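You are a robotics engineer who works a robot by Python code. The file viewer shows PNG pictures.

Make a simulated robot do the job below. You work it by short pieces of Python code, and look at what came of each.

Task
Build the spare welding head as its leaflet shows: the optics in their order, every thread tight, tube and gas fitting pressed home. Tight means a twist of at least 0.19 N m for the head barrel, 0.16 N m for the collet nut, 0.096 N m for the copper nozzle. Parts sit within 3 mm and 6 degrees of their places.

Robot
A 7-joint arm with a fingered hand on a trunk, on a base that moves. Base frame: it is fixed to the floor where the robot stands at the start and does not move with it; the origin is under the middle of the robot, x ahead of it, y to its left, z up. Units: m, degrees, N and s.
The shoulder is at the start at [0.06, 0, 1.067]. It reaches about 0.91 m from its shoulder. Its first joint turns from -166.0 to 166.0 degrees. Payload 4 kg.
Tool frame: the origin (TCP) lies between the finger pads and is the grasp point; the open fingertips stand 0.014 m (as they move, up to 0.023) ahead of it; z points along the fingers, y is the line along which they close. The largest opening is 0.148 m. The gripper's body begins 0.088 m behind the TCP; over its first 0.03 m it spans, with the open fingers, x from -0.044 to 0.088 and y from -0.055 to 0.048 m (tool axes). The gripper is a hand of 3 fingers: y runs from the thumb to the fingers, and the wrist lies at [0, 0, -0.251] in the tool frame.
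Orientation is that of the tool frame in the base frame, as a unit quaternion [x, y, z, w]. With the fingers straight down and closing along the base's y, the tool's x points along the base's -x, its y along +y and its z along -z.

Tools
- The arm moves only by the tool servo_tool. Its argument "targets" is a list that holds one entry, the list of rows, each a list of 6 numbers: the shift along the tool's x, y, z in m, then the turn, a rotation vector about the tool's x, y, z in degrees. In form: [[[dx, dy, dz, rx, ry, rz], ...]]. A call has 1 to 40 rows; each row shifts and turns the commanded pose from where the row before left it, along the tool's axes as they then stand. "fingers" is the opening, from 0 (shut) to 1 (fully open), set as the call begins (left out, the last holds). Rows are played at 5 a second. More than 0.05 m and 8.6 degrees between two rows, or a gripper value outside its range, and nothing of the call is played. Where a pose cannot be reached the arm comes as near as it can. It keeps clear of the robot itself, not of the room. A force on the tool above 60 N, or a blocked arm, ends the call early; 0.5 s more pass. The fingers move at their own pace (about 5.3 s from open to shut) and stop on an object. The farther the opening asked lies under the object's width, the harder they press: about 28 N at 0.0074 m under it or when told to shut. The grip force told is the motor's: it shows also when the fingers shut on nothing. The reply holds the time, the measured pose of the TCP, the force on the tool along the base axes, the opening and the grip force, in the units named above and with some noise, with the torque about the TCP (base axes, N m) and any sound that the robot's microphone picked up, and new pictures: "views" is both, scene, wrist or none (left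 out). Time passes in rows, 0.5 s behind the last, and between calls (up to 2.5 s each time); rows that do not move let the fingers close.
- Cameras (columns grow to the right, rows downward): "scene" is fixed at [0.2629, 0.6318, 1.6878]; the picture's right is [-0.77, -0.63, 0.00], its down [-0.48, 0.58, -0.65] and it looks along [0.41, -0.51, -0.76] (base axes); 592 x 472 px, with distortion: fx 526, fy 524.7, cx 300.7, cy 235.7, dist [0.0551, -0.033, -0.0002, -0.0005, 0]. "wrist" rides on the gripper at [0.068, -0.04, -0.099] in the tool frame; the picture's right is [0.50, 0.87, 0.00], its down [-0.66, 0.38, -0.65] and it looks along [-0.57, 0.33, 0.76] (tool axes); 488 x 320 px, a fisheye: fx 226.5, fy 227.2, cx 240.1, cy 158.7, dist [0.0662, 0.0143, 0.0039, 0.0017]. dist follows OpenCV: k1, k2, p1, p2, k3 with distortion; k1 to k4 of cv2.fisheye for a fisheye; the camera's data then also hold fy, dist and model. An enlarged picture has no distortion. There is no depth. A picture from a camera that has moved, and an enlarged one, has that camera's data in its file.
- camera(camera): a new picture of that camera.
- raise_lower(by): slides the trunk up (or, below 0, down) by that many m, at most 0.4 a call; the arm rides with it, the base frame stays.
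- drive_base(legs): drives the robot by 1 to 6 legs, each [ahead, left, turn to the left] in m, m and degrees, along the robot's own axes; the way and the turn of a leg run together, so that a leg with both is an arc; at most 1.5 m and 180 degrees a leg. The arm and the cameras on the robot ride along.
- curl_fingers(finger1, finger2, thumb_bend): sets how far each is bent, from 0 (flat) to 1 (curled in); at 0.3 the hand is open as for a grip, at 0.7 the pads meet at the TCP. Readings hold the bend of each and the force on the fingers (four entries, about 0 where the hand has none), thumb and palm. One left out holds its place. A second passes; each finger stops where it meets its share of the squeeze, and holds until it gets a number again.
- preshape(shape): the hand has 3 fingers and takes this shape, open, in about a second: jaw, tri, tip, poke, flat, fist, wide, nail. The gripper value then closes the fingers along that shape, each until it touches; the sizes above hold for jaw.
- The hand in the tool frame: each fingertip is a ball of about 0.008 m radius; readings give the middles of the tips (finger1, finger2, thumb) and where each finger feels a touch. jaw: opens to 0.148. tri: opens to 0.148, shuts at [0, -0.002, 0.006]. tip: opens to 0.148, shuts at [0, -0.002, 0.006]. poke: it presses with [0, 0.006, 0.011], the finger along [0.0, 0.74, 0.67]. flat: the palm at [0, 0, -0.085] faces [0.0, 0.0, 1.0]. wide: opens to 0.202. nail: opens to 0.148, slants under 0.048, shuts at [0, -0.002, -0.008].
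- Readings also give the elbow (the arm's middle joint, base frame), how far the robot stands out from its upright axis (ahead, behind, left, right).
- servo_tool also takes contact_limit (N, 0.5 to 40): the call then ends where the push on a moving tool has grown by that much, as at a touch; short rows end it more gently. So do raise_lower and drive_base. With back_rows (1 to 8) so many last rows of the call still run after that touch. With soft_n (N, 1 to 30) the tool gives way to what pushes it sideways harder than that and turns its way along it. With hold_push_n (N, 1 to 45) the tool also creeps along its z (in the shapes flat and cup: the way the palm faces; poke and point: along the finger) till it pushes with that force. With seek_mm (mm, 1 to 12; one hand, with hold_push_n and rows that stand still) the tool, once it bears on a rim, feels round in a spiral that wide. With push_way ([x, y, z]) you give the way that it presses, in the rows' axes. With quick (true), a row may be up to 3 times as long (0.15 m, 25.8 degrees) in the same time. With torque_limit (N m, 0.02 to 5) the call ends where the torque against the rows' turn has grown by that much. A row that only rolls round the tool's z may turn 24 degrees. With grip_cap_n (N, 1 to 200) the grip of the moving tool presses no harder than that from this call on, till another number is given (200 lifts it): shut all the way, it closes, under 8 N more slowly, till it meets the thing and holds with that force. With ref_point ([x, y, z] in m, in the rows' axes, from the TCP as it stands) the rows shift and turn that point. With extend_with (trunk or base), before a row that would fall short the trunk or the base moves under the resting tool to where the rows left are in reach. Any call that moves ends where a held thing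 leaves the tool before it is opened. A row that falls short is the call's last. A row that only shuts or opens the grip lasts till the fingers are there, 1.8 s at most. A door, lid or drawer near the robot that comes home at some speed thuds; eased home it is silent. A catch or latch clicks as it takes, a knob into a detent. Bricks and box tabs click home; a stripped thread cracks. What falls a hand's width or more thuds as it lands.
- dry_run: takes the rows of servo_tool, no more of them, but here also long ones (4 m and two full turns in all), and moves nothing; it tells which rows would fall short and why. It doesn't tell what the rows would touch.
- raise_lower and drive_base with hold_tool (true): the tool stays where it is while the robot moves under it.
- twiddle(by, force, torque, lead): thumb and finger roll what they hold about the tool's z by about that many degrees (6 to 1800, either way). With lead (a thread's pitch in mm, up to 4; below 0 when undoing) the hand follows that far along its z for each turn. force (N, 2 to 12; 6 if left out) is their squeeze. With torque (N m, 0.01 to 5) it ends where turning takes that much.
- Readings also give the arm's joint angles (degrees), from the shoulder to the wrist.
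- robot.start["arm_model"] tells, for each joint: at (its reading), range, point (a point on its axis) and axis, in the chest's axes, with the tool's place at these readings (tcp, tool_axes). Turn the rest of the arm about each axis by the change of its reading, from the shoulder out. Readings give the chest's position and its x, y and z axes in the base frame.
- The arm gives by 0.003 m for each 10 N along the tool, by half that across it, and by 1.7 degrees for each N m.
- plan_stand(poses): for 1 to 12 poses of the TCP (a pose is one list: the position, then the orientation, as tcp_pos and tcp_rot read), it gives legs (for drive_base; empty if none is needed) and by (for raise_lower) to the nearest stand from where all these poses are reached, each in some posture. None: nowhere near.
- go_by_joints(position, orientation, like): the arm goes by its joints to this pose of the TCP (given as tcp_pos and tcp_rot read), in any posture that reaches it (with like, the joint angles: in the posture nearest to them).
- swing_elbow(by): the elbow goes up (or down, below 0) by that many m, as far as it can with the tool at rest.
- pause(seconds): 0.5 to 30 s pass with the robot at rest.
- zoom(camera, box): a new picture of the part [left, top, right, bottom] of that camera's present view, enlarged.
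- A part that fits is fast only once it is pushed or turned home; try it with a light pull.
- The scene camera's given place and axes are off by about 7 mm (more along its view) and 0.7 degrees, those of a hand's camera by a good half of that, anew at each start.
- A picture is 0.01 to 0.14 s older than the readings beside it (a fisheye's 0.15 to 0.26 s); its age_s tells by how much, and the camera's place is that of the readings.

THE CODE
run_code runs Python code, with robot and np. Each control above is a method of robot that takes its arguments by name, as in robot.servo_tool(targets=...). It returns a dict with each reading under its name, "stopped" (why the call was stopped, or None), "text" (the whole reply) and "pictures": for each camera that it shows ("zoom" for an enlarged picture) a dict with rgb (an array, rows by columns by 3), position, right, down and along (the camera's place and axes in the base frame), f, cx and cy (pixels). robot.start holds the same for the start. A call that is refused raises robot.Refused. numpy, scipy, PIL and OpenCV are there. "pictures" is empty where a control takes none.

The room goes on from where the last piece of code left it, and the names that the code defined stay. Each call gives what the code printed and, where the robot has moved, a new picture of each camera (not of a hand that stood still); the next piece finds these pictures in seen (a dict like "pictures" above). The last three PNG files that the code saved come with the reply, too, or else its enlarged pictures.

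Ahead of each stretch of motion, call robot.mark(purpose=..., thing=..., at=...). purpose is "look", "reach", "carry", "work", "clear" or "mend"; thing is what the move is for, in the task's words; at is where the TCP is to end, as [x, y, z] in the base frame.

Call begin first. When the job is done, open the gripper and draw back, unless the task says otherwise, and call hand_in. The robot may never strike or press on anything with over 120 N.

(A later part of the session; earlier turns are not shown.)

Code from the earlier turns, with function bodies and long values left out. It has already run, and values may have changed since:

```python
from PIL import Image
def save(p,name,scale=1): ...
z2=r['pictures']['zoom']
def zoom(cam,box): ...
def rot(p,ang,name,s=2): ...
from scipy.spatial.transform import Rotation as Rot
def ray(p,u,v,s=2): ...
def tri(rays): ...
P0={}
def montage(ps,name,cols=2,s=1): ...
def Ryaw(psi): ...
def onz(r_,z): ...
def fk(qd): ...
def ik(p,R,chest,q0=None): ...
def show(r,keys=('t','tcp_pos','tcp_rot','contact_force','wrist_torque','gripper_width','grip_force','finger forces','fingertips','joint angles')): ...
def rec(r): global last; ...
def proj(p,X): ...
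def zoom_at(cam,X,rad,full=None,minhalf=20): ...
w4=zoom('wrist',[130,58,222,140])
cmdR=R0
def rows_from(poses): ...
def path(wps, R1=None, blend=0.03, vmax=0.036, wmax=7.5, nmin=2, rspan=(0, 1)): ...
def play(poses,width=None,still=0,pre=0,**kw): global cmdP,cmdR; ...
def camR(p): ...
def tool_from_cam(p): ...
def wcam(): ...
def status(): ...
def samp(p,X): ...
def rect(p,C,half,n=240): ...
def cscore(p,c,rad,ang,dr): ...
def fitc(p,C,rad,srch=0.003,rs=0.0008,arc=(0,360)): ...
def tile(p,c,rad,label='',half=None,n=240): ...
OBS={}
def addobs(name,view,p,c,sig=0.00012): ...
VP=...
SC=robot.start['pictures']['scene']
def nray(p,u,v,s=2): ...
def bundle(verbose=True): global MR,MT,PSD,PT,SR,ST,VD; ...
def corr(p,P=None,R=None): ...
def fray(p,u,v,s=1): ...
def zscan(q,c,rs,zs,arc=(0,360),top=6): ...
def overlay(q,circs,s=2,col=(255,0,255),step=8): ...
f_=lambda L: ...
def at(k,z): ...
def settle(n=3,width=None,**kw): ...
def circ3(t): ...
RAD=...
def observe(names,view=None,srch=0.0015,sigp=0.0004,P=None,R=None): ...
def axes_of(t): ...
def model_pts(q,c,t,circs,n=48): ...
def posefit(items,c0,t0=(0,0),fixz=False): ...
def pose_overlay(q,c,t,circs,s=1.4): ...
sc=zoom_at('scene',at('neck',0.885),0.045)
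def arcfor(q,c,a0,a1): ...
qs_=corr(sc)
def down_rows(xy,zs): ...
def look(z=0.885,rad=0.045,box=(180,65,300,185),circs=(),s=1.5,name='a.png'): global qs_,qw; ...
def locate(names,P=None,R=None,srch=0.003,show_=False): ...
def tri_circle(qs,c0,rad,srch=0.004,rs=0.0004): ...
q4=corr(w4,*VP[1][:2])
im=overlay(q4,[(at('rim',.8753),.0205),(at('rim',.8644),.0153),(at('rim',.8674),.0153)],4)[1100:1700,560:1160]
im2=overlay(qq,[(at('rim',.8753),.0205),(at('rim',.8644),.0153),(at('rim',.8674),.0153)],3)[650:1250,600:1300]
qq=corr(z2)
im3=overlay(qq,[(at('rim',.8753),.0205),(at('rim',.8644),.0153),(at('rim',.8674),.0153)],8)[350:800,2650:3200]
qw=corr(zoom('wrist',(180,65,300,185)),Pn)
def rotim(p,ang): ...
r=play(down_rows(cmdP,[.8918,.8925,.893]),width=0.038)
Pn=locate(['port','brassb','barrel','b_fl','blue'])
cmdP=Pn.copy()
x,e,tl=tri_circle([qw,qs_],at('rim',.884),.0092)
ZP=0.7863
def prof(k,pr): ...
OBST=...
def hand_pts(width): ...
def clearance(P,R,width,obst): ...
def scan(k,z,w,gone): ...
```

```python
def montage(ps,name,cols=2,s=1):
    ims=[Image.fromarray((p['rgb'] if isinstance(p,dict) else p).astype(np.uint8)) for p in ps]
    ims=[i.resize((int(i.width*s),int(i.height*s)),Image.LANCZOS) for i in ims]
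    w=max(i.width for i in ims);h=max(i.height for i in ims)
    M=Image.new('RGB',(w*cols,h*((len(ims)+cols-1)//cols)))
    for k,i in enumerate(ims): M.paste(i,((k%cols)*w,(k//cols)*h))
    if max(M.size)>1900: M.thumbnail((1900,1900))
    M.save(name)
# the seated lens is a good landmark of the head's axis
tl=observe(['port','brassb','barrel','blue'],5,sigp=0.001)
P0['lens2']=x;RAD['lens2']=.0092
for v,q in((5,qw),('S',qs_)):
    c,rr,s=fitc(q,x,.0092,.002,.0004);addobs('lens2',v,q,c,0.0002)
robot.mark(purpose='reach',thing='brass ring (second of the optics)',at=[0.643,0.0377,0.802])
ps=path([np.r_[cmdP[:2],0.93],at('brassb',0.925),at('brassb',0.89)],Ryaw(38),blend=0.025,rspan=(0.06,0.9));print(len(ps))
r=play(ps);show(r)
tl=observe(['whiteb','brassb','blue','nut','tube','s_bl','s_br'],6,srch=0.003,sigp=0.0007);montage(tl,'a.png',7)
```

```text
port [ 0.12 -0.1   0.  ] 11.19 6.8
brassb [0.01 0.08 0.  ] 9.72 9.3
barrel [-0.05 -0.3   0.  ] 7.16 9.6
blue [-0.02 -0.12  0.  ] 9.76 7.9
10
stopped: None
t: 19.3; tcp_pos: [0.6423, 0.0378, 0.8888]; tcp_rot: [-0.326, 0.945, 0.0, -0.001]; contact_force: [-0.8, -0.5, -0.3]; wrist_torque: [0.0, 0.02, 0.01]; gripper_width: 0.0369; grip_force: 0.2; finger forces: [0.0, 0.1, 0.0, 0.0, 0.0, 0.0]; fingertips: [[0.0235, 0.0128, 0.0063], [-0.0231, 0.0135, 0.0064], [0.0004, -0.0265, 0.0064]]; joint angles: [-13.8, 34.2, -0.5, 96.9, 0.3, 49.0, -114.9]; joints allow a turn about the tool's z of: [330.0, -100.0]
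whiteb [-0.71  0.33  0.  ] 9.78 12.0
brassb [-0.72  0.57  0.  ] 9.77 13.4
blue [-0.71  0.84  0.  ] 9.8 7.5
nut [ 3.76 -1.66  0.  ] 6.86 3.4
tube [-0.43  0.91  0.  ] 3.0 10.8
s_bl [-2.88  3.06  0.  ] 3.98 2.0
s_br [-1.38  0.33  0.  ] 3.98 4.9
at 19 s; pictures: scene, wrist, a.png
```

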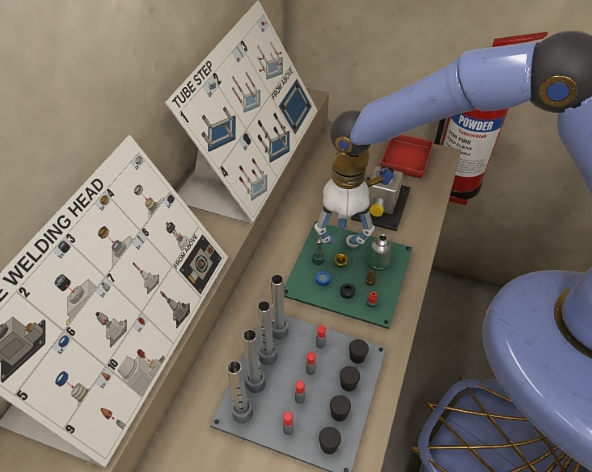

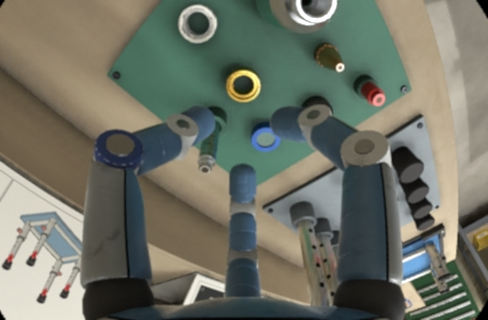

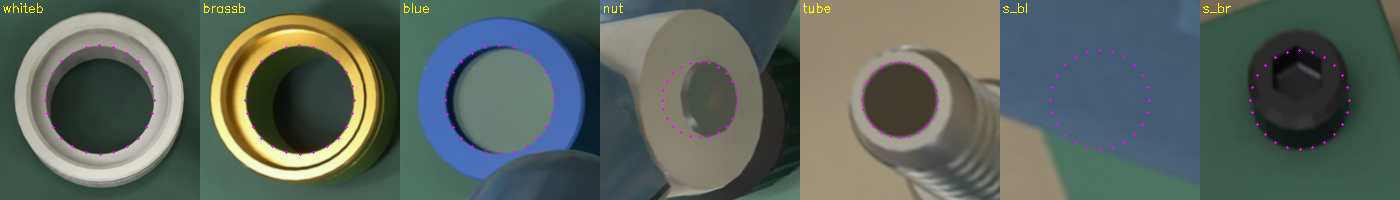

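```python
for k in('nut','s_bl','s_br'): del OBS[(k,6)]
tl=observe(['nozzle','gas'],6,srch=0.002,sigp=0.0007)
bundle()
cmdP=cmdP+VD[6][:3]/1000
r=play(path([at('brassb',0.86),at('brassb',0.812)],blend=0.02,vmax=0.018));show(r)
r=play(down_rows(cmdP,[.808,.805,.803,.8015,.800,.7985]),contact_limit=2.5);show(r)
Pn=locate(['whiteb','brassb','gas','nozzle']);look(at('brassb',.80))
```

```text
nozzle [-0.99  0.51  0.  ] 1.88 14.0
gas [-1.09  0.66  0.  ] 2.99 9.5
chi2 63.6 dof 120 mount [-0.6  -0.86  0.43  0.16 -0.25  0.12] +- [0.47 0.4  0.64 0.08 0.07 0.09] scene [ 0.28  6.25  1.26 -0.34  0.2   0.36]
barrel [ 0.5825 -0.0188  0.8672] [0.5 0.5 0.7]
blue [0.6427 0.0997 0.8023] [0.5 0.5 0.8]
brassb [0.6427 0.0375 0.7991] [0.5 0.5 0.8]
gas [0.5315 0.0801 0.8217] [0.5 0.5 0.8]
lens2 [ 0.6813 -0.178   0.8833] [0.6 0.5 0.8]
lensg [0.7011 0.0004 0.8069] [0.5 0.5 0.8]
neck [ 0.6803 -0.1776  0.8751] [0.6 0.5 0.8]
nozzle [0.5648 0.0373 0.8277] [0.5 0.5 0.8]
nut [0.5854 0.0907 0.8036] [0.5 0.5 0.8]
port [ 0.7011 -0.2327  0.8269] [1.1 0.5 1.9]
rim [ 0.6805 -0.1779  0.8758] [0.6 0.5 0.9]
s_fr [ 0.5531 -0.0919  0.7888] [0.5 0.5 0.8]
tube [0.6846 0.0628 0.8655] [0.5 0.5 0.7]
whiteb [ 0.6568 -0.026   0.7959] [0.5 0.5 0.8]
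0 [ 0.5  -0.39 -0.04 -0.03  0.01  0.02]
1 [-0.09 -0.14  0.08 -0.   -0.04 -0.01]
2 [ 0.03 -0.03 -0.02  0.02  0.01  0.  ]
3 [-0.07  0.32  0.08 -0.03 -0.03  0.01]
4 [-0.28  0.04  0.06  0.04  0.03 -0.01]
5 [-0.15  0.24 -0.13  0.01 -0.   -0.03]
6 [ 0.64 -0.23 -0.52 -0.01  0.   -0.01]
stopped: None
t: 20.9; tcp_pos: [0.6402, 0.0376, 0.8116]; tcp_rot: [-0.325, 0.946, -0.001, -0.001]; contact_force: [-0.2, 0.1, 1.0]; wrist_torque: [0.02, -0.03, 0.01]; gripper_width: 0.0369; grip_force: 0.1; finger forces: [0.0, 0.1, 0.0, 0.0, 0.0, 0.0]; fingertips: [[0.0235, 0.0128, 0.0063], [-0.0231, 0.0135, 0.0064], [0.0004, -0.0265, 0.0064]]; joint angles: [-13.2, 42.3, 0.2, 98.8, -0.3, 39.0, -114.4]; joints allow a turn about the tool's z of: [330.0, -100.0]
stopped: stopped in row 5: the force on the tool changed by as much as was asked; the commanded pose now lies on the row's line, as far along as the tool got
t: 22.4; tcp_pos: [0.644, 0.0375, 0.8028]; tcp_rot: [-0.325, 0.946, -0.002, 0.0]; contact_force: [-0.5, 0.2, 1.9]; wrist_torque: [-0.04, -0.06, -0.02]; gripper_width: 0.0373; grip_force: 0.0; finger forces: [0.0, 0.0, 0.0, 0.0, 1.1, 0.0]; fingertips: [[0.0235, 0.0128, 0.0063], [-0.0231, 0.0135, 0.0064], [0.0004, -0.0265, 0.0064]]; touch: [None, None, [-0.0007, -0.0291, 0.0148]]; joint angles: [-13.2, 43.4, 0.2, 98.6, -0.4, 38.1, -114.2]; joints allow a turn about the tool's z of: [330.0, -100.0]; stopped in row 5: the force on the tool changed by as much as was asked; the commanded pose now lies on the row's line, as far along as the tool got
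located [0.6429 0.0374 0.8038] [0.1, 0.0, 0.1, 0.1]
at 22 s; pictures: scene, wrist, a.png
```

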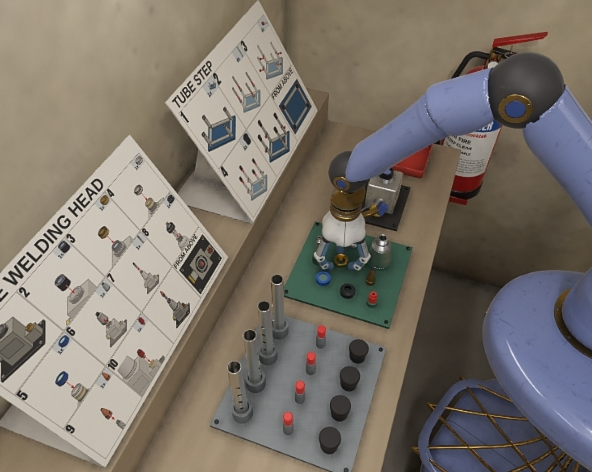

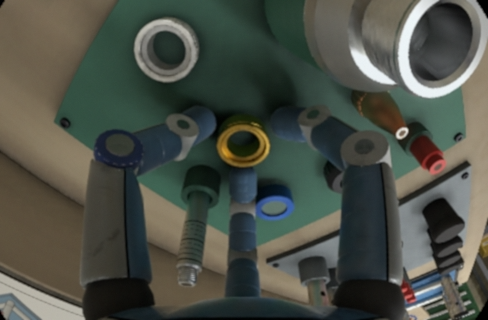

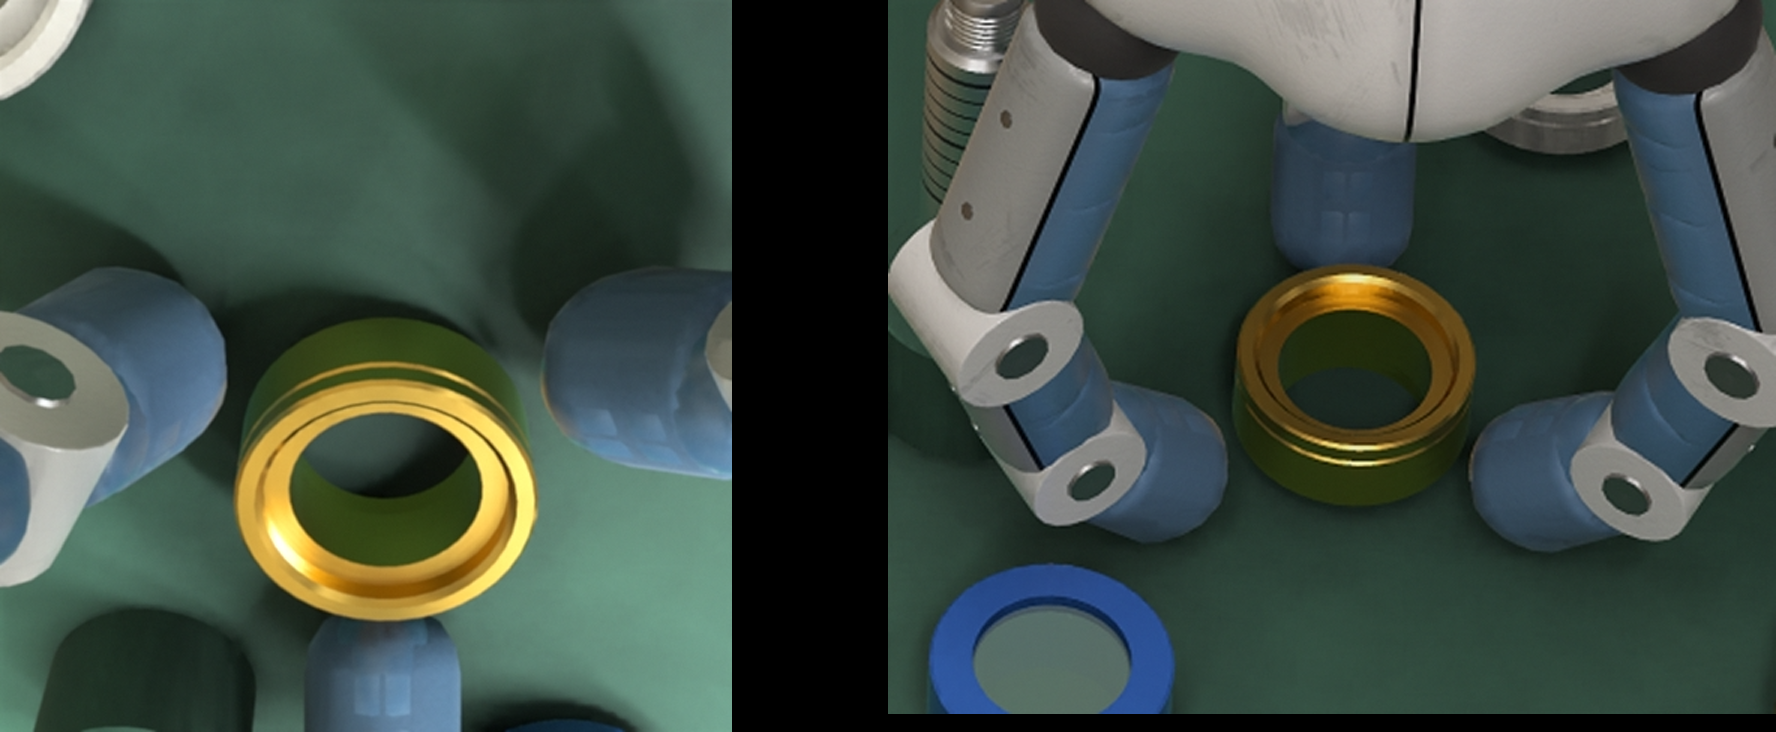

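```python
cmdP=np.array([0.6428,0.0374,0.8034])
tl=observe(['whiteb','brassb','blue','gas','nozzle','tube'],7,sigp=0.001,P=Pn)
r=play(down_rows(cmdP,[.8040]),width=0.0,grip_cap_n=6);show(r);print(circ3(r['fingertips']))
look(at('brassb',.80),name='b.png');x,e,tl=tri_circle([qw,qs_],PT['brassb'],.00975);print('brass',x,e,(x-cmdP)*1000)
if min(r['finger forces'][0],r['finger forces'][1],r['finger forces'][4])>3:
    AX=np.array([0.6810,-0.1780]);off=(x-cmdP);H=np.r_[AX-off[:2],0.912]
    robot.mark(purpose='carry',thing='brass ring (second of the optics)',at=[float(H[0]),float(H[1]),0.901])
    ps=path([np.r_[cmdP[:2],0.925],np.r_[H[:2],0.94],H],blend=[0.045,0.025]);print(len(ps))
    r=play(ps);show(r);print(circ3(r['fingertips']))
    look(0.9)
```

```text
whiteb [0.02 0.06 0.  ] 9.73 11.7
brassb [-0.   -0.05  0.  ] 9.73 11.7
blue [-0.1  -0.02  0.  ] 9.75 8.2
gas [-0.12  0.06  0.  ] 3.0 8.9
nozzle [ 0.07 -0.04  0.  ] 1.88 14.3
tube [-0.02 -0.12  0.  ] 2.99 10.1
stopped: None
t: 23.5; tcp_pos: [0.6441, 0.0377, 0.8032]; tcp_rot: [-0.325, 0.946, -0.001, -0.001]; contact_force: [0.1, 0.3, -0.2]; wrist_torque: [0.0, 0.01, 0.03]; gripper_width: 0.0271; grip_force: 6.1; finger forces: [4.2, 4.3, 0.0, 0.0, 4.5, 0.0]; fingertips: [[0.0174, 0.0105, 0.0053], [-0.0173, 0.0098, 0.0059], [-0.0004, -0.0203, 0.0052]]; touch: [[0.0136, 0.008, 0.0055], [-0.0121, 0.0055, 0.0056], [-0.0011, -0.0143, 0.0051]]; joint angles: [-13.2, 43.3, 0.3, 98.6, -0.4, 38.2, -114.3]; joints allow a turn about the tool's z of: [330.0, -100.0]
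(array([ 0.26, -0.14]), 20.17)
brass [0.6425 0.0377 0.7985] [0.0, 0.0] [-0.2821  0.3307 -5.5332]
12
stopped: None
t: 26.4; tcp_pos: [0.6824, -0.1768, 0.9137]; tcp_rot: [-0.325, 0.946, -0.001, -0.001]; contact_force: [0.5, 0.4, -0.2]; wrist_torque: [-0.01, -0.01, 0.01]; gripper_width: 0.0277; grip_force: 6.7; finger forces: [5.2, 4.7, 0.0, 0.1, 5.6, 0.0]; fingertips: [[0.0188, 0.0104, 0.0055], [-0.0158, 0.0098, 0.0058], [-0.0004, -0.0203, 0.0052]]; touch: [[0.014, 0.0067, 0.0055], [-0.012, 0.0071, 0.0055], [0.001, -0.0145, 0.0048]]; joint angles: [10.3, 37.3, -1.7, 86.3, 1.2, 56.5, -140.2]; joints allow a turn about the tool's z of: [350.0, -70.0]
(array([ 1.68, -0.25]), 20.16)
at 26 s; pictures: scene, wrist, b.png, a.png
```

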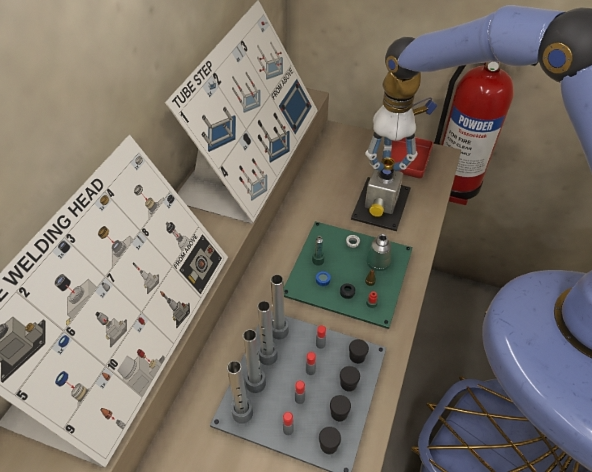

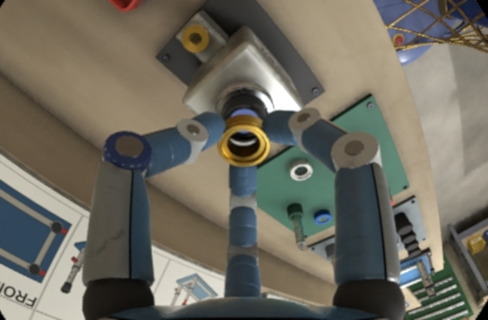

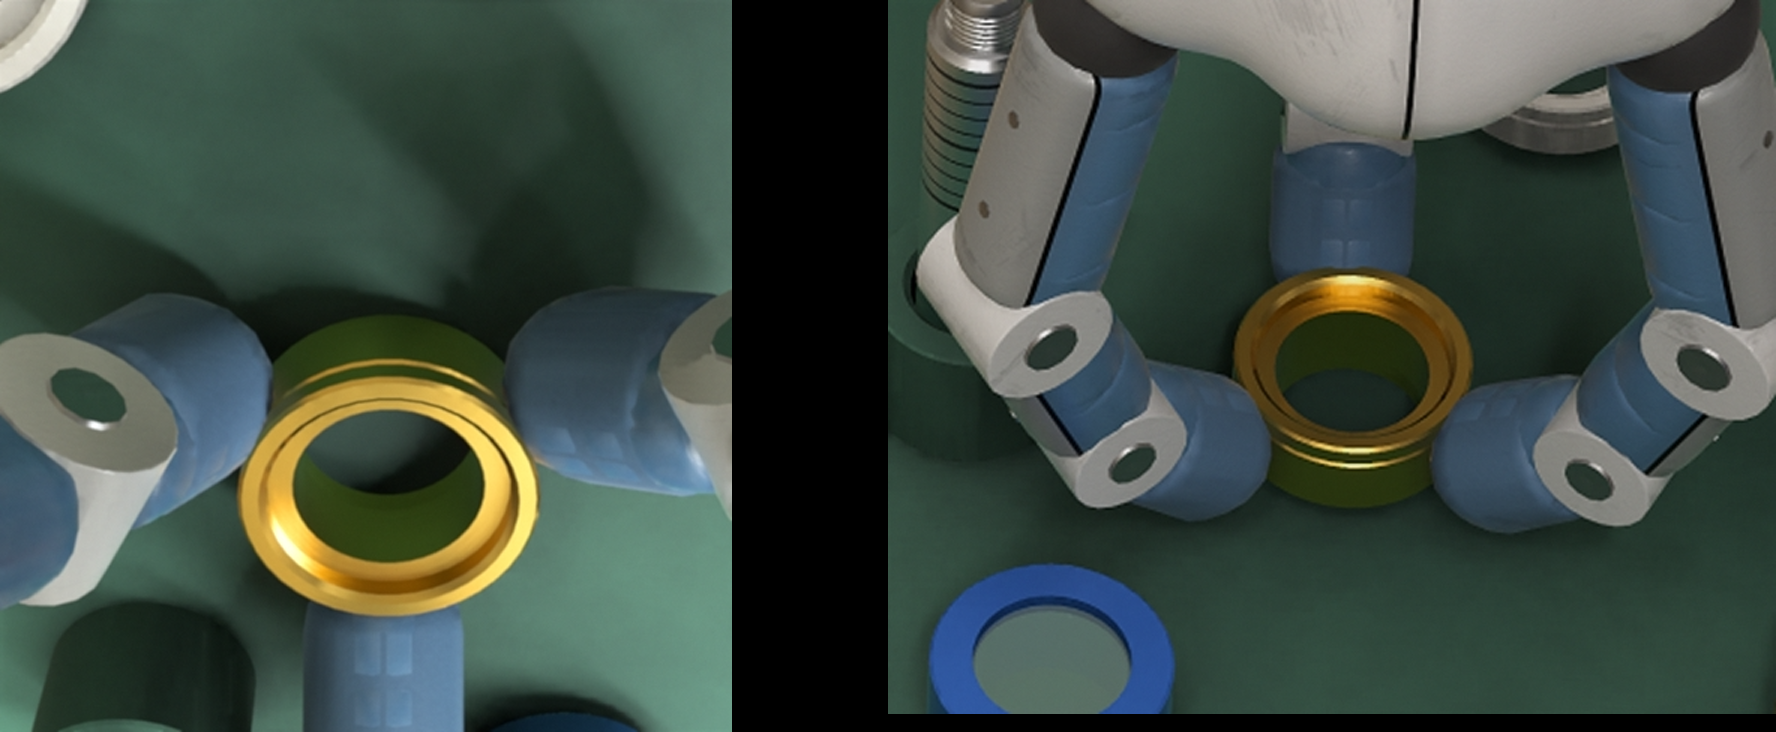

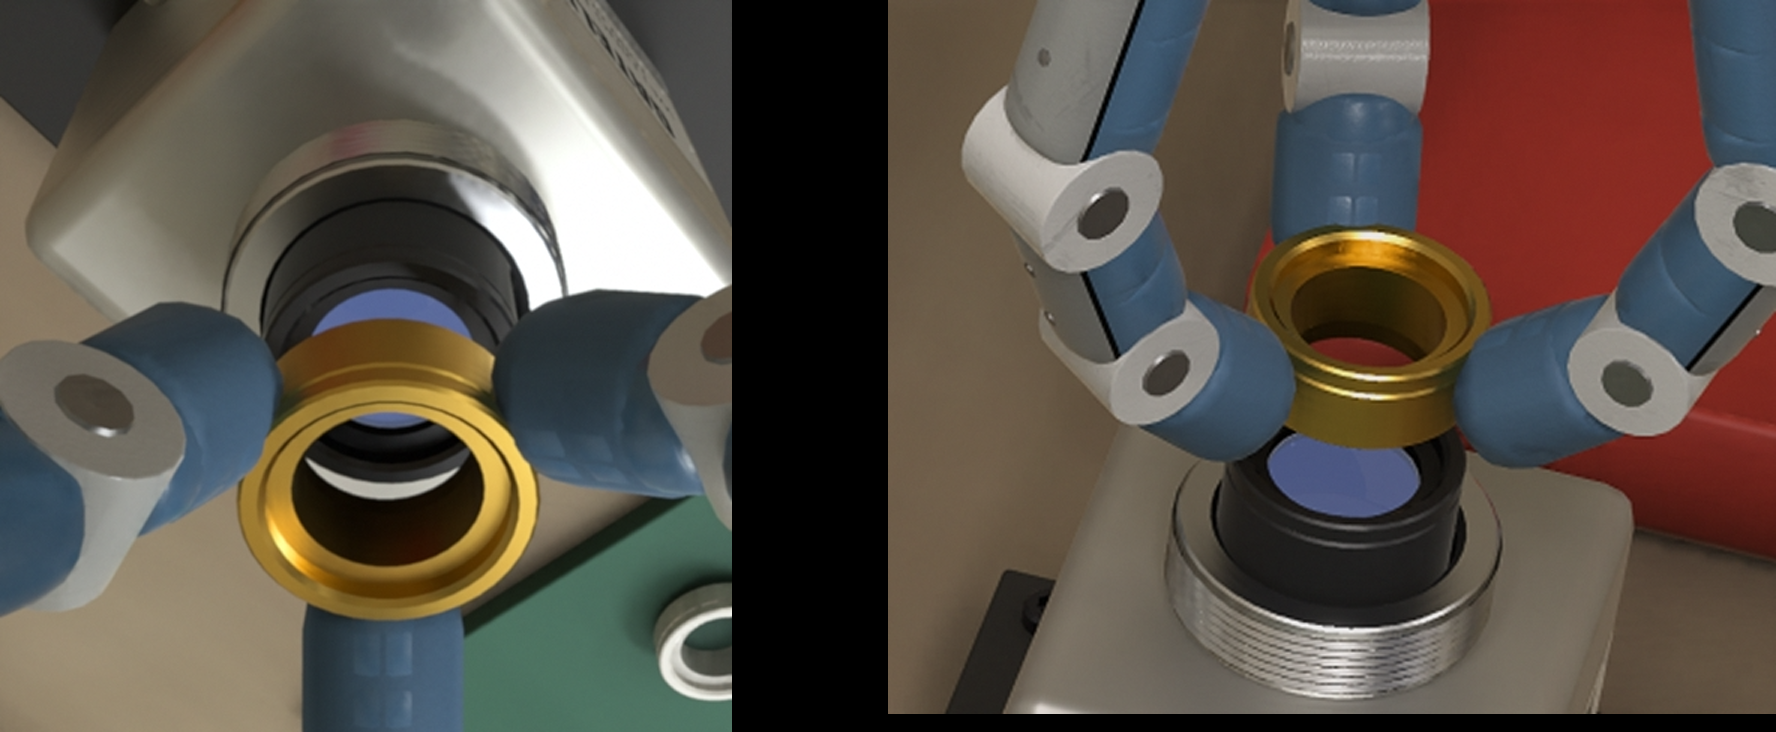

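```python
tl=observe(['port','whiteb','blue','tube','b_fl'],8,srch=0.0025,sigp=0.0007)
bundle()
Pn=VP[8][0]+VD[8][:3]/1000;Rn=Rot.from_rotvec(np.radians(VD[8][3:]))*cmdR
qw=corr(zoom('wrist',(180,65,300,185)),Pn,Rn);qs_=corr(zoom_at('scene',at('rim',.895),.045,SC))
x,e,t1=tri_circle([qw,qs_],at('rim',.907),.00975);print('brass',x,e,(x-Pn)*1000)
x2,e,t2=tri_circle([qw,qs_],PT['lens2'],.0092,0.0015);print('lens',x2,e,(x-x2)*1000)
montage(tl+t1+t2,'a.png',9)
```

```text
port [-1.47  0.4   0.  ] 10.97 7.9
whiteb [-0.85 -2.22  0.  ] 9.6 10.1
blue [-1.59  0.64  0.  ] 9.86 2.9
tube [-0.93 -4.88  0.  ] 3.32 5.7
b_fl [-0.53 -0.56  0.  ] 3.37 8.3
chi2 151.8 dof 142 mount [-0.47 -0.91  0.34  0.16 -0.27  0.14] +- [0.44 0.38 0.62 0.07 0.06 0.09] scene [ 0.95  6.73  1.29 -0.36  0.25  0.35]
barrel [ 0.5824 -0.0189  0.8671] [0.4 0.4 0.7]
blue [0.6425 0.0996 0.8024] [0.5 0.5 0.7]
brassb [0.6426 0.0374 0.7991] [0.5 0.4 0.7]
gas [0.5314 0.08   0.8217] [0.5 0.5 0.7]
lens2 [ 0.6812 -0.1781  0.8833] [0.5 0.5 0.8]
lensg [0.7011 0.0004 0.8068] [0.5 0.4 0.7]
neck [ 0.6803 -0.1777  0.875 ] [0.6 0.4 0.8]
nozzle [0.5648 0.0373 0.8276] [0.5 0.5 0.7]
nut [0.5853 0.0907 0.8035] [0.5 0.5 0.7]
port [ 0.7002 -0.2325  0.8283] [0.6 0.5 1.1]
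rim [ 0.6804 -0.178   0.8757] [0.6 0.5 0.8]
s_fr [ 0.553  -0.092   0.7887] [0.5 0.5 0.8]
tube [0.6847 0.0628 0.8652] [0.5 0.4 0.7]
whiteb [ 0.6567 -0.0261  0.7958] [0.4 0.4 0.7]
0 [ 0.47 -0.36 -0.17 -0.02  0.02  0.03]
1 [-0.08 -0.12  0.03 -0.01 -0.02  0.01]
2 [-0.   -0.06 -0.07  0.02  0.01  0.01]
3 [-0.09  0.28  0.01 -0.03 -0.03  0.02]
4 [-0.33  0.09 -0.16  0.05  0.04  0.  ]
5 [-0.19  0.33 -0.32  0.01 -0.   -0.01]
6 [ 0.6  -0.25 -0.67  0.01  0.02 -0.01]
7 [-0.05  0.04 -0.2   0.01  0.01 -0.02]
8 [ 0.42 -0.1   1.75 -0.01 -0.07 -0.05]
brass [ 0.6814 -0.1784  0.9091] [0.1, 0.1] [-0.2644  0.0499 -4.6564]
lens [ 0.681  -0.1782  0.884 ] [0.1, 0.1] [ 0.4644 -0.2002 25.0465]
at 26 s; pictures: a.png
```

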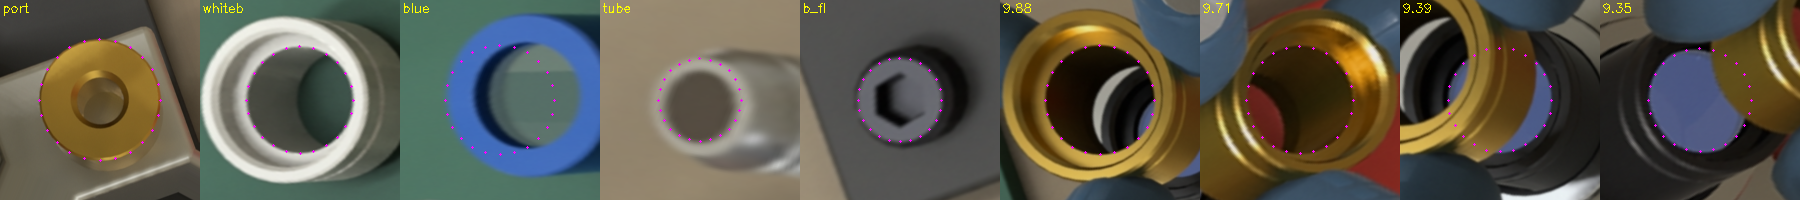

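```python
del OBS[('blue',8)]
bundle(False)
cmdP=VP[8][0]+VD[8][:3]/1000;print(cmdP)
T=cmdP+[-0.0004,0.0002,0]
r=play(down_rows(T,[.910,.907,.905,.9035,.902,.9005,.899]),contact_limit=2.5);show(r)
Pn=locate(['port','whiteb','b_fl'],P=np.r_[T[:2],r['tcp_pos'][2]]);cmdP=Pn.copy()
look(.895);x,e,t1=tri_circle([qw,qs_],at('rim',.897),.00975);print('brass',x,e,(x-Pn)*1000)
```

```text
chi2 78.4 dof 140 mount [-0.37 -0.95  0.35  0.16 -0.3   0.14] +- [0.44 0.38 0.62 0.07 0.06 0.09] scene [ 0.61  6.98  1.25 -0.37  0.22  0.34]
[ 0.6818 -0.1786  0.9138]
stopped: stopped in row 7: the force on the tool changed by as much as was asked; the commanded pose now lies on the row's line, as far along as the tool got
t: 28.2; tcp_pos: [0.6809, -0.1776, 0.9015]; tcp_rot: [-0.325, 0.946, -0.001, -0.001]; contact_force: [0.2, -0.4, 0.7]; wrist_torque: [0.02, 0.0, -0.03]; gripper_width: 0.0277; grip_force: 6.0; finger forces: [4.8, 4.6, 0.0, 0.0, 5.3, 0.0]; fingertips: [[0.0188, 0.0104, 0.0055], [-0.0172, 0.0099, 0.0051], [-0.0004, -0.0203, 0.0052]]; touch: [[0.0132, 0.0086, 0.0047], [-0.0123, 0.006, 0.0049], [0.0009, -0.0155, 0.0051]]; joint angles: [10.3, 38.0, -1.5, 87.4, 1.0, 54.6, -140.1]; joints allow a turn about the tool's z of: [350.0, -70.0]; stopped in row 7: the force on the tool changed by as much as was asked; the commanded pose now lies on the row's line, as far along as the tool got
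located [ 0.6808 -0.1779  0.9012] [0.1, 0.2, 0.1]
brass [ 0.6804 -0.1779  0.8967] [0.1, 0.1] [-0.4446  0.0356 -4.5618]
at 28 s; pictures: scene, wrist, a.png
```

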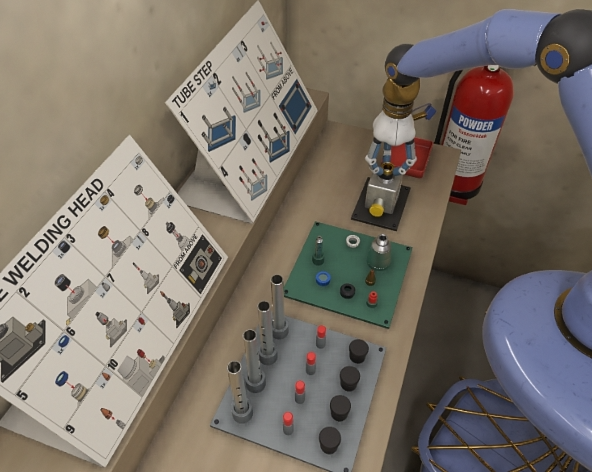

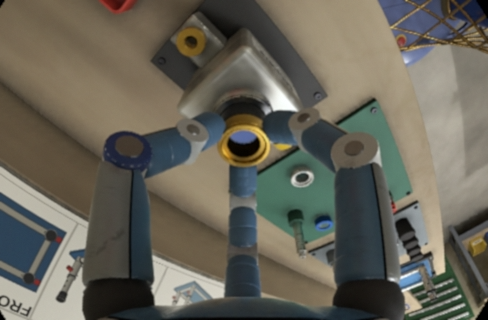

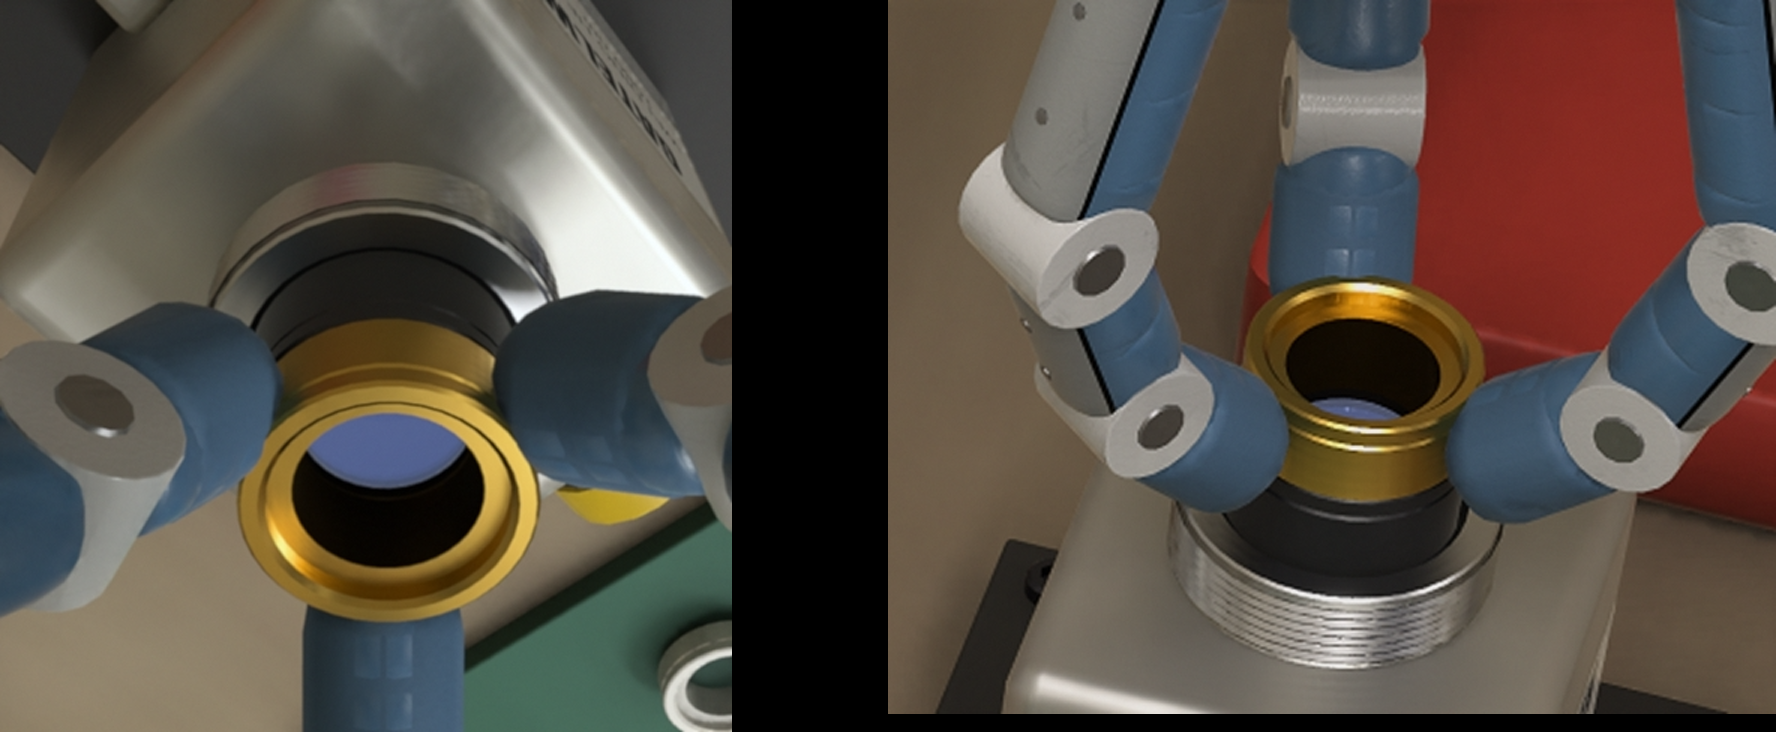

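```python
robot.mark(purpose='clear',thing='brass ring (second of the optics)',at=[float(cmdP[0]),float(cmdP[1]),0.93])
r=settle(1,width=0.038);print(r['gripper_width'],r['tcp_pos'])
Pn=locate(['port','whiteb','b_fl'],P=cmdP);cmdP=Pn.copy()
look(.895,name='b.png');xb,e,t1=tri_circle([qw,qs_],at('rim',.897),.00975);print('brass',xb,e)
robot.mark(purpose='reach',thing='white ring (third of the optics)',at=list(map(float,at('whiteb',.803))))
ps=path([np.r_[cmdP[:2],0.945],at('whiteb',0.925),at('whiteb',0.812)],Ryaw(58),blend=[0.025,0.05],rspan=(0.08,0.65),vmax=0.032);print(len(ps))
ob={a:b for a,b in OBST.items() if a not in('brass','white')};ob['stack']=(AX,np.array([(.86,.015),(.90,.015)]))
print([min(clearance(p,R,.038,ob).values()) for p,R in ps])
r=play(ps);show(r)
tl=observe(['whiteb','s_fr','barrel','nozzle','blue','nut','b_fl'],9,srch=0.003,sigp=0.0008);montage(tl,'a.png',7)
```

```text
0.0377 [0.6809, -0.1776, 0.9013]
located [ 0.6808 -0.1778  0.9008] [0.1, 0.2, 0.1]
brass [ 0.6804 -0.1779  0.8967] [0.1, 0.1]
12
[2.2, 12.4, 26.6, 27.3, 44.6, 66.5, 61.8, 38.7, 23.7, 13.0, 10.7, 10.0]
stopped: None
t: 32.5; tcp_pos: [0.6563, -0.0257, 0.8116]; tcp_rot: [-0.484, 0.875, 0.002, 0.0]; contact_force: [-0.4, 0.1, -0.1]; wrist_torque: [-0.02, -0.01, 0.01]; gripper_width: 0.0381; grip_force: 0.0; finger forces: [0.0, 0.0, 0.1, 0.0, 0.0, 0.0]; fingertips: [[0.0227, 0.0128, 0.0062], [-0.0221, 0.0134, 0.0062], [0.0004, -0.0271, 0.006]]; joint angles: [-2.5, 42.9, 4.1, 97.9, -4.1, 39.5, -139.2]; joints allow a turn about the tool's z of: [360.0, -70.0]
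whiteb [ 0.04 -0.07  0.  ] 9.62 11.6
s_fr [0.43 0.65 0.  ] 3.98 6.1
barrel [ 0.22 -0.03  0.  ] 8.04 8.1
nozzle [1.55 2.44 0.  ] 1.42 2.0
blue [-0.04 -2.48  0.  ] 9.5 6.0
nut [ 1.02 -2.47  0.  ] 7.28 7.8
b_fl out
at 32 s; pictures: scene, wrist, b.png, a.png
```

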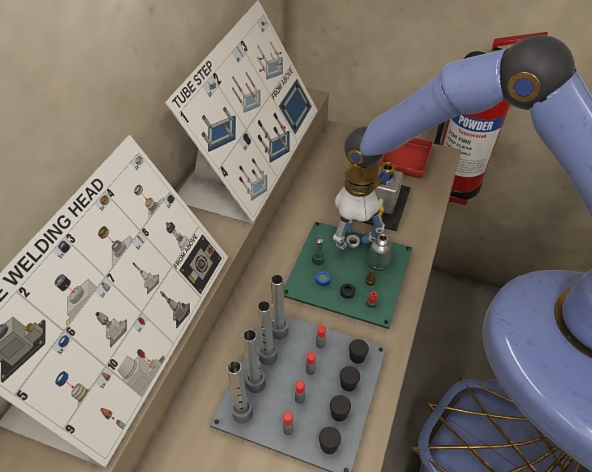

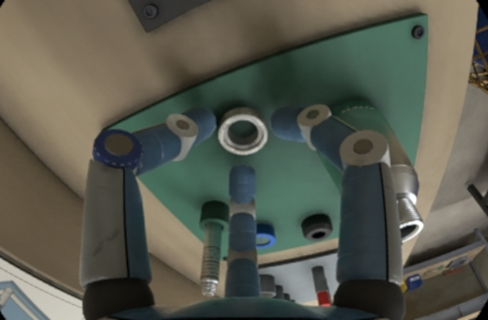

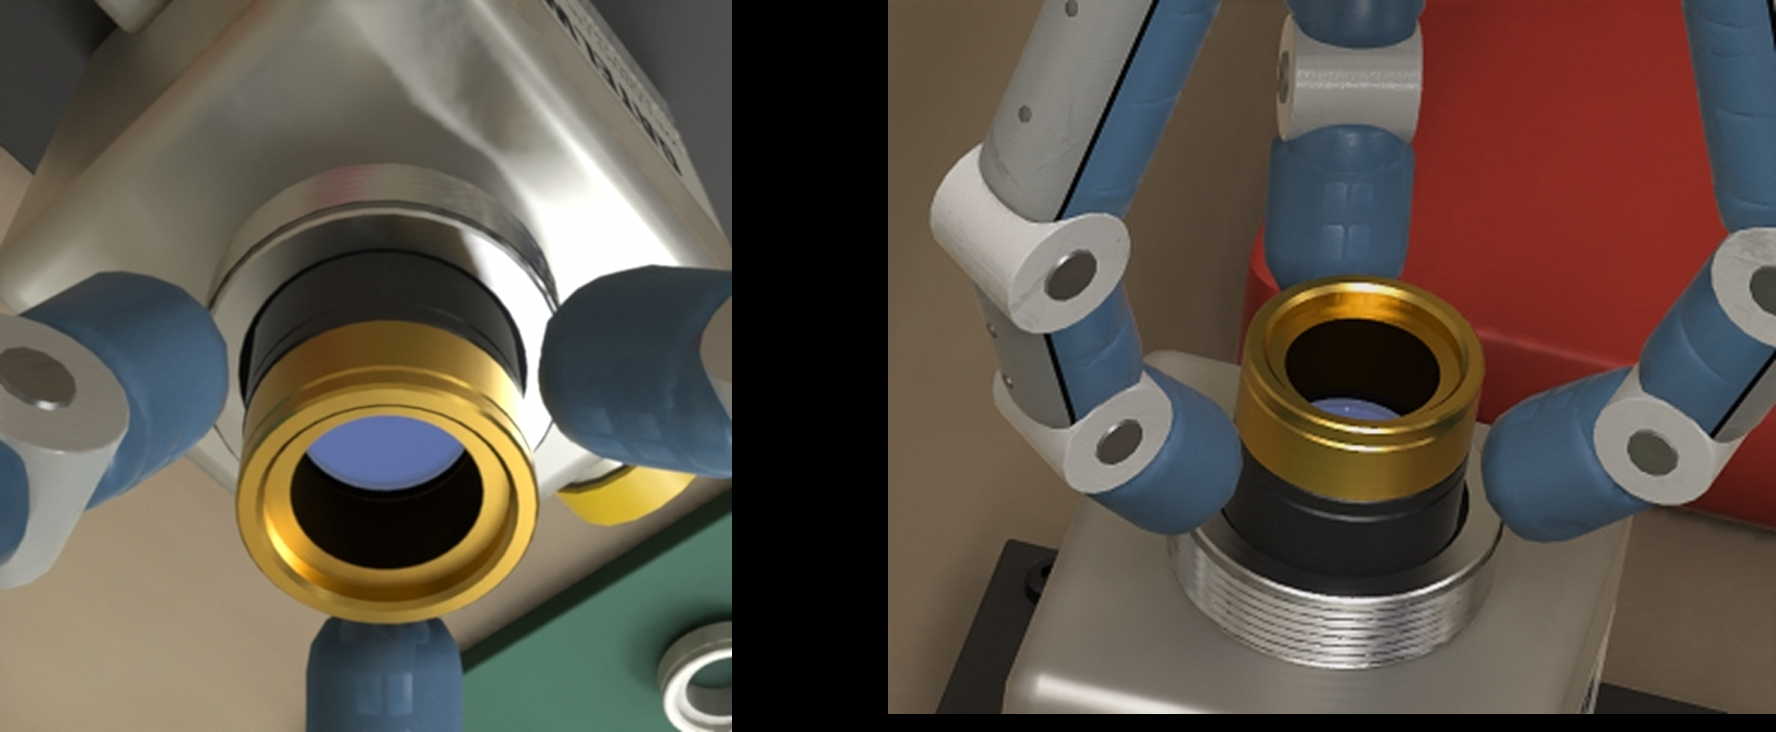

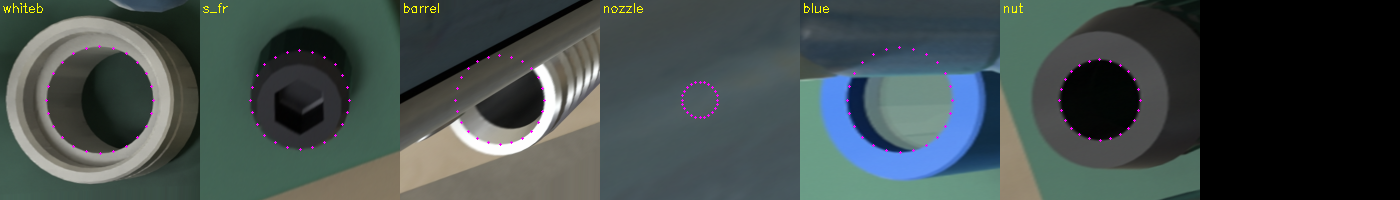

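```python
for k in list(OBS):
    if k[1]==9: del OBS[k]
del VP[9]
r=play(down_rows(cmdP,[.808,.805,.803,.8015,.800,.7985]),contact_limit=2.5);show(r)
r=settle(4,width=0.0,grip_cap_n=5,hold_push_n=3);show(r)
cmdP[2]=0.803
look(at('whiteb',.80));x,e,t1=tri_circle([qw,qs_],PT['whiteb'],.00975);print('white',x,e,(x-cmdP)*1000)
```

```text
stopped: stopped in row 5: the force on the tool changed by as much as was asked; the commanded pose now lies on the row's line, as far along as the tool got
t: 34.0; tcp_pos: [0.6562, -0.0251, 0.8032]; tcp_rot: [-0.484, 0.875, 0.002, -0.001]; contact_force: [-0.7, -0.6, 0.8]; wrist_torque: [0.0, 0.03, -0.03]; gripper_width: 0.0393; grip_force: 0.0; finger forces: [1.1, 0.1, 0.0, 0.1, 0.0, 0.0]; fingertips: [[0.0227, 0.0128, 0.0062], [-0.0221, 0.0134, 0.0062], [0.0004, -0.0271, 0.006]]; touch: [[0.0222, 0.0121, 0.015], None, None]; joint angles: [-2.6, 44.0, 4.1, 97.8, -4.4, 38.5, -138.9]; joints allow a turn about the tool's z of: [360.0, -70.0]; stopped in row 5: the force on the tool changed by as much as was asked; the commanded pose now lies on the row's line, as far along as the tool got
stopped: None
t: 35.8; tcp_pos: [0.6564, -0.0252, 0.8031]; tcp_rot: [-0.484, 0.875, 0.001, 0.0]; contact_force: [-0.3, 0.1, 2.4]; mean force: [0.21, -0.18, 2.47]; wrist_torque: [-0.01, -0.04, 0.01]; gripper_width: 0.0269; grip_force: 4.7; finger forces: [4.5, 4.4, 0.1, 0.0, 5.4, 0.1]; fingertips: [[0.0187, 0.0097, 0.0061], [-0.0181, 0.0101, 0.0065], [-0.0001, -0.0207, 0.006]]; touch: [[0.0126, 0.0074, 0.0071], [-0.0128, 0.007, 0.007], [0.0004, -0.0173, 0.0085]]; joint angles: [-2.6, 44.0, 4.1, 97.8, -4.4, 38.3, -138.9]; joints allow a turn about the tool's z of: [360.0, -70.0]
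white [ 0.657  -0.0256  0.7959] [0.1, 0.1] [ 0.3006  0.5631 -7.1366]
at 36 s; pictures: scene, wrist, a.png
```

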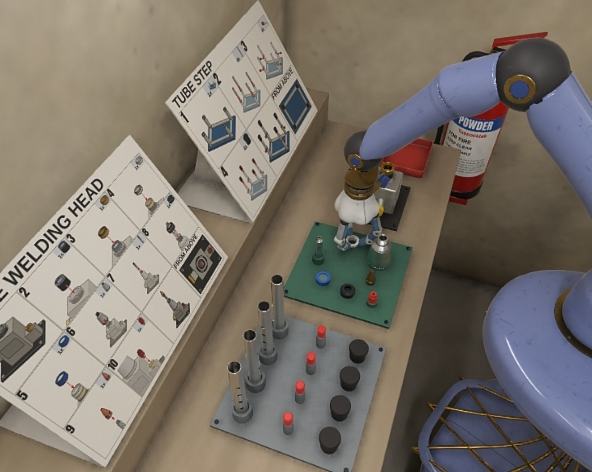

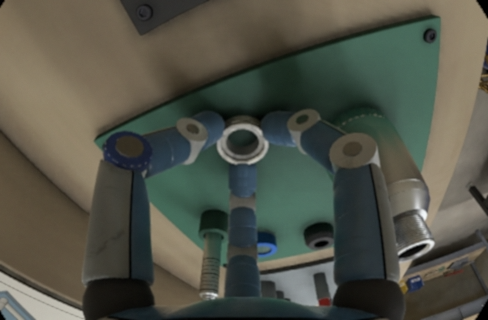

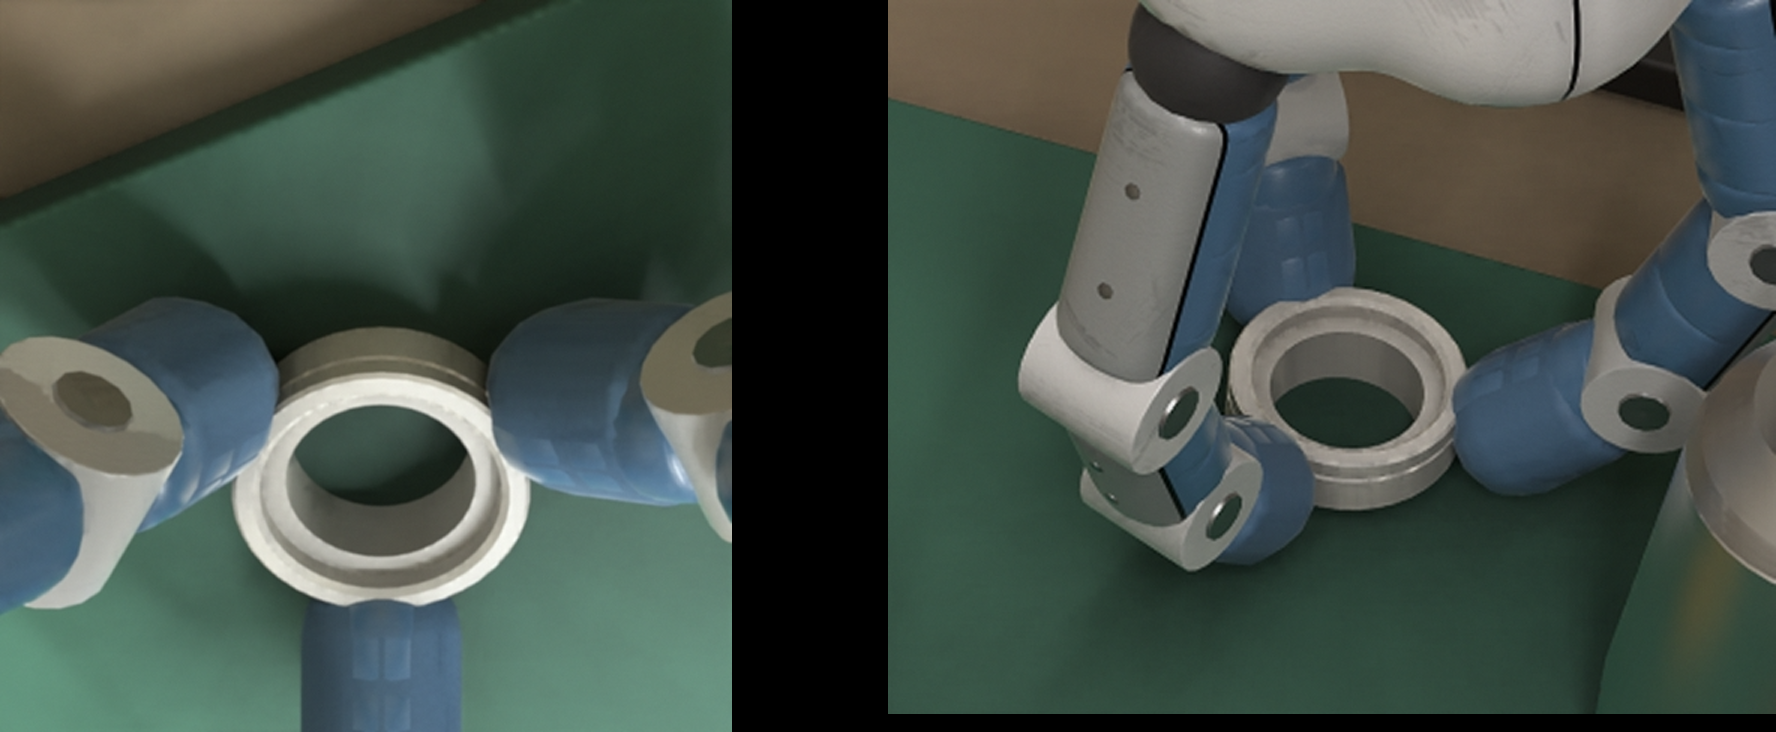

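```python
robot.mark(purpose='carry',thing='white ring (third of the optics)',at=[0.6802,-0.1784,0.913])
r=play(down_rows(cmdP,[.805,.808,.812]));show(r)
look(at('whiteb',.805));x,e,t1=tri_circle([qw,qs_],PT['whiteb']+[0,0,.008],.00975);print('white',x,e,(x-cmdP)*1000)
```

```text
stopped: None
t: 36.7; tcp_pos: [0.6557, -0.0266, 0.81]; tcp_rot: [-0.484, 0.875, 0.001, 0.0]; contact_force: [-1.6, -0.6, 0.4]; wrist_torque: [-0.01, 0.0, 0.02]; gripper_width: 0.0263; grip_force: 5.4; finger forces: [3.9, 3.8, 0.1, 0.1, 3.8, 0.0]; fingertips: [[0.0187, 0.0097, 0.0061], [-0.0181, 0.0101, 0.0065], [-0.0001, -0.0207, 0.006]]; touch: [[0.0125, 0.0081, 0.0057], [-0.0128, 0.0069, 0.0058], [0.0004, -0.0147, 0.0056]]; joint angles: [-2.4, 43.0, 4.3, 97.9, -4.4, 39.2, -139.0]; joints allow a turn about the tool's z of: [360.0, -70.0]
white [ 0.6567 -0.0252  0.8041] [0.4, 0.4] [ 0.0098  0.9004 -7.8669]
at 37 s; pictures: scene, wrist, a.png
```

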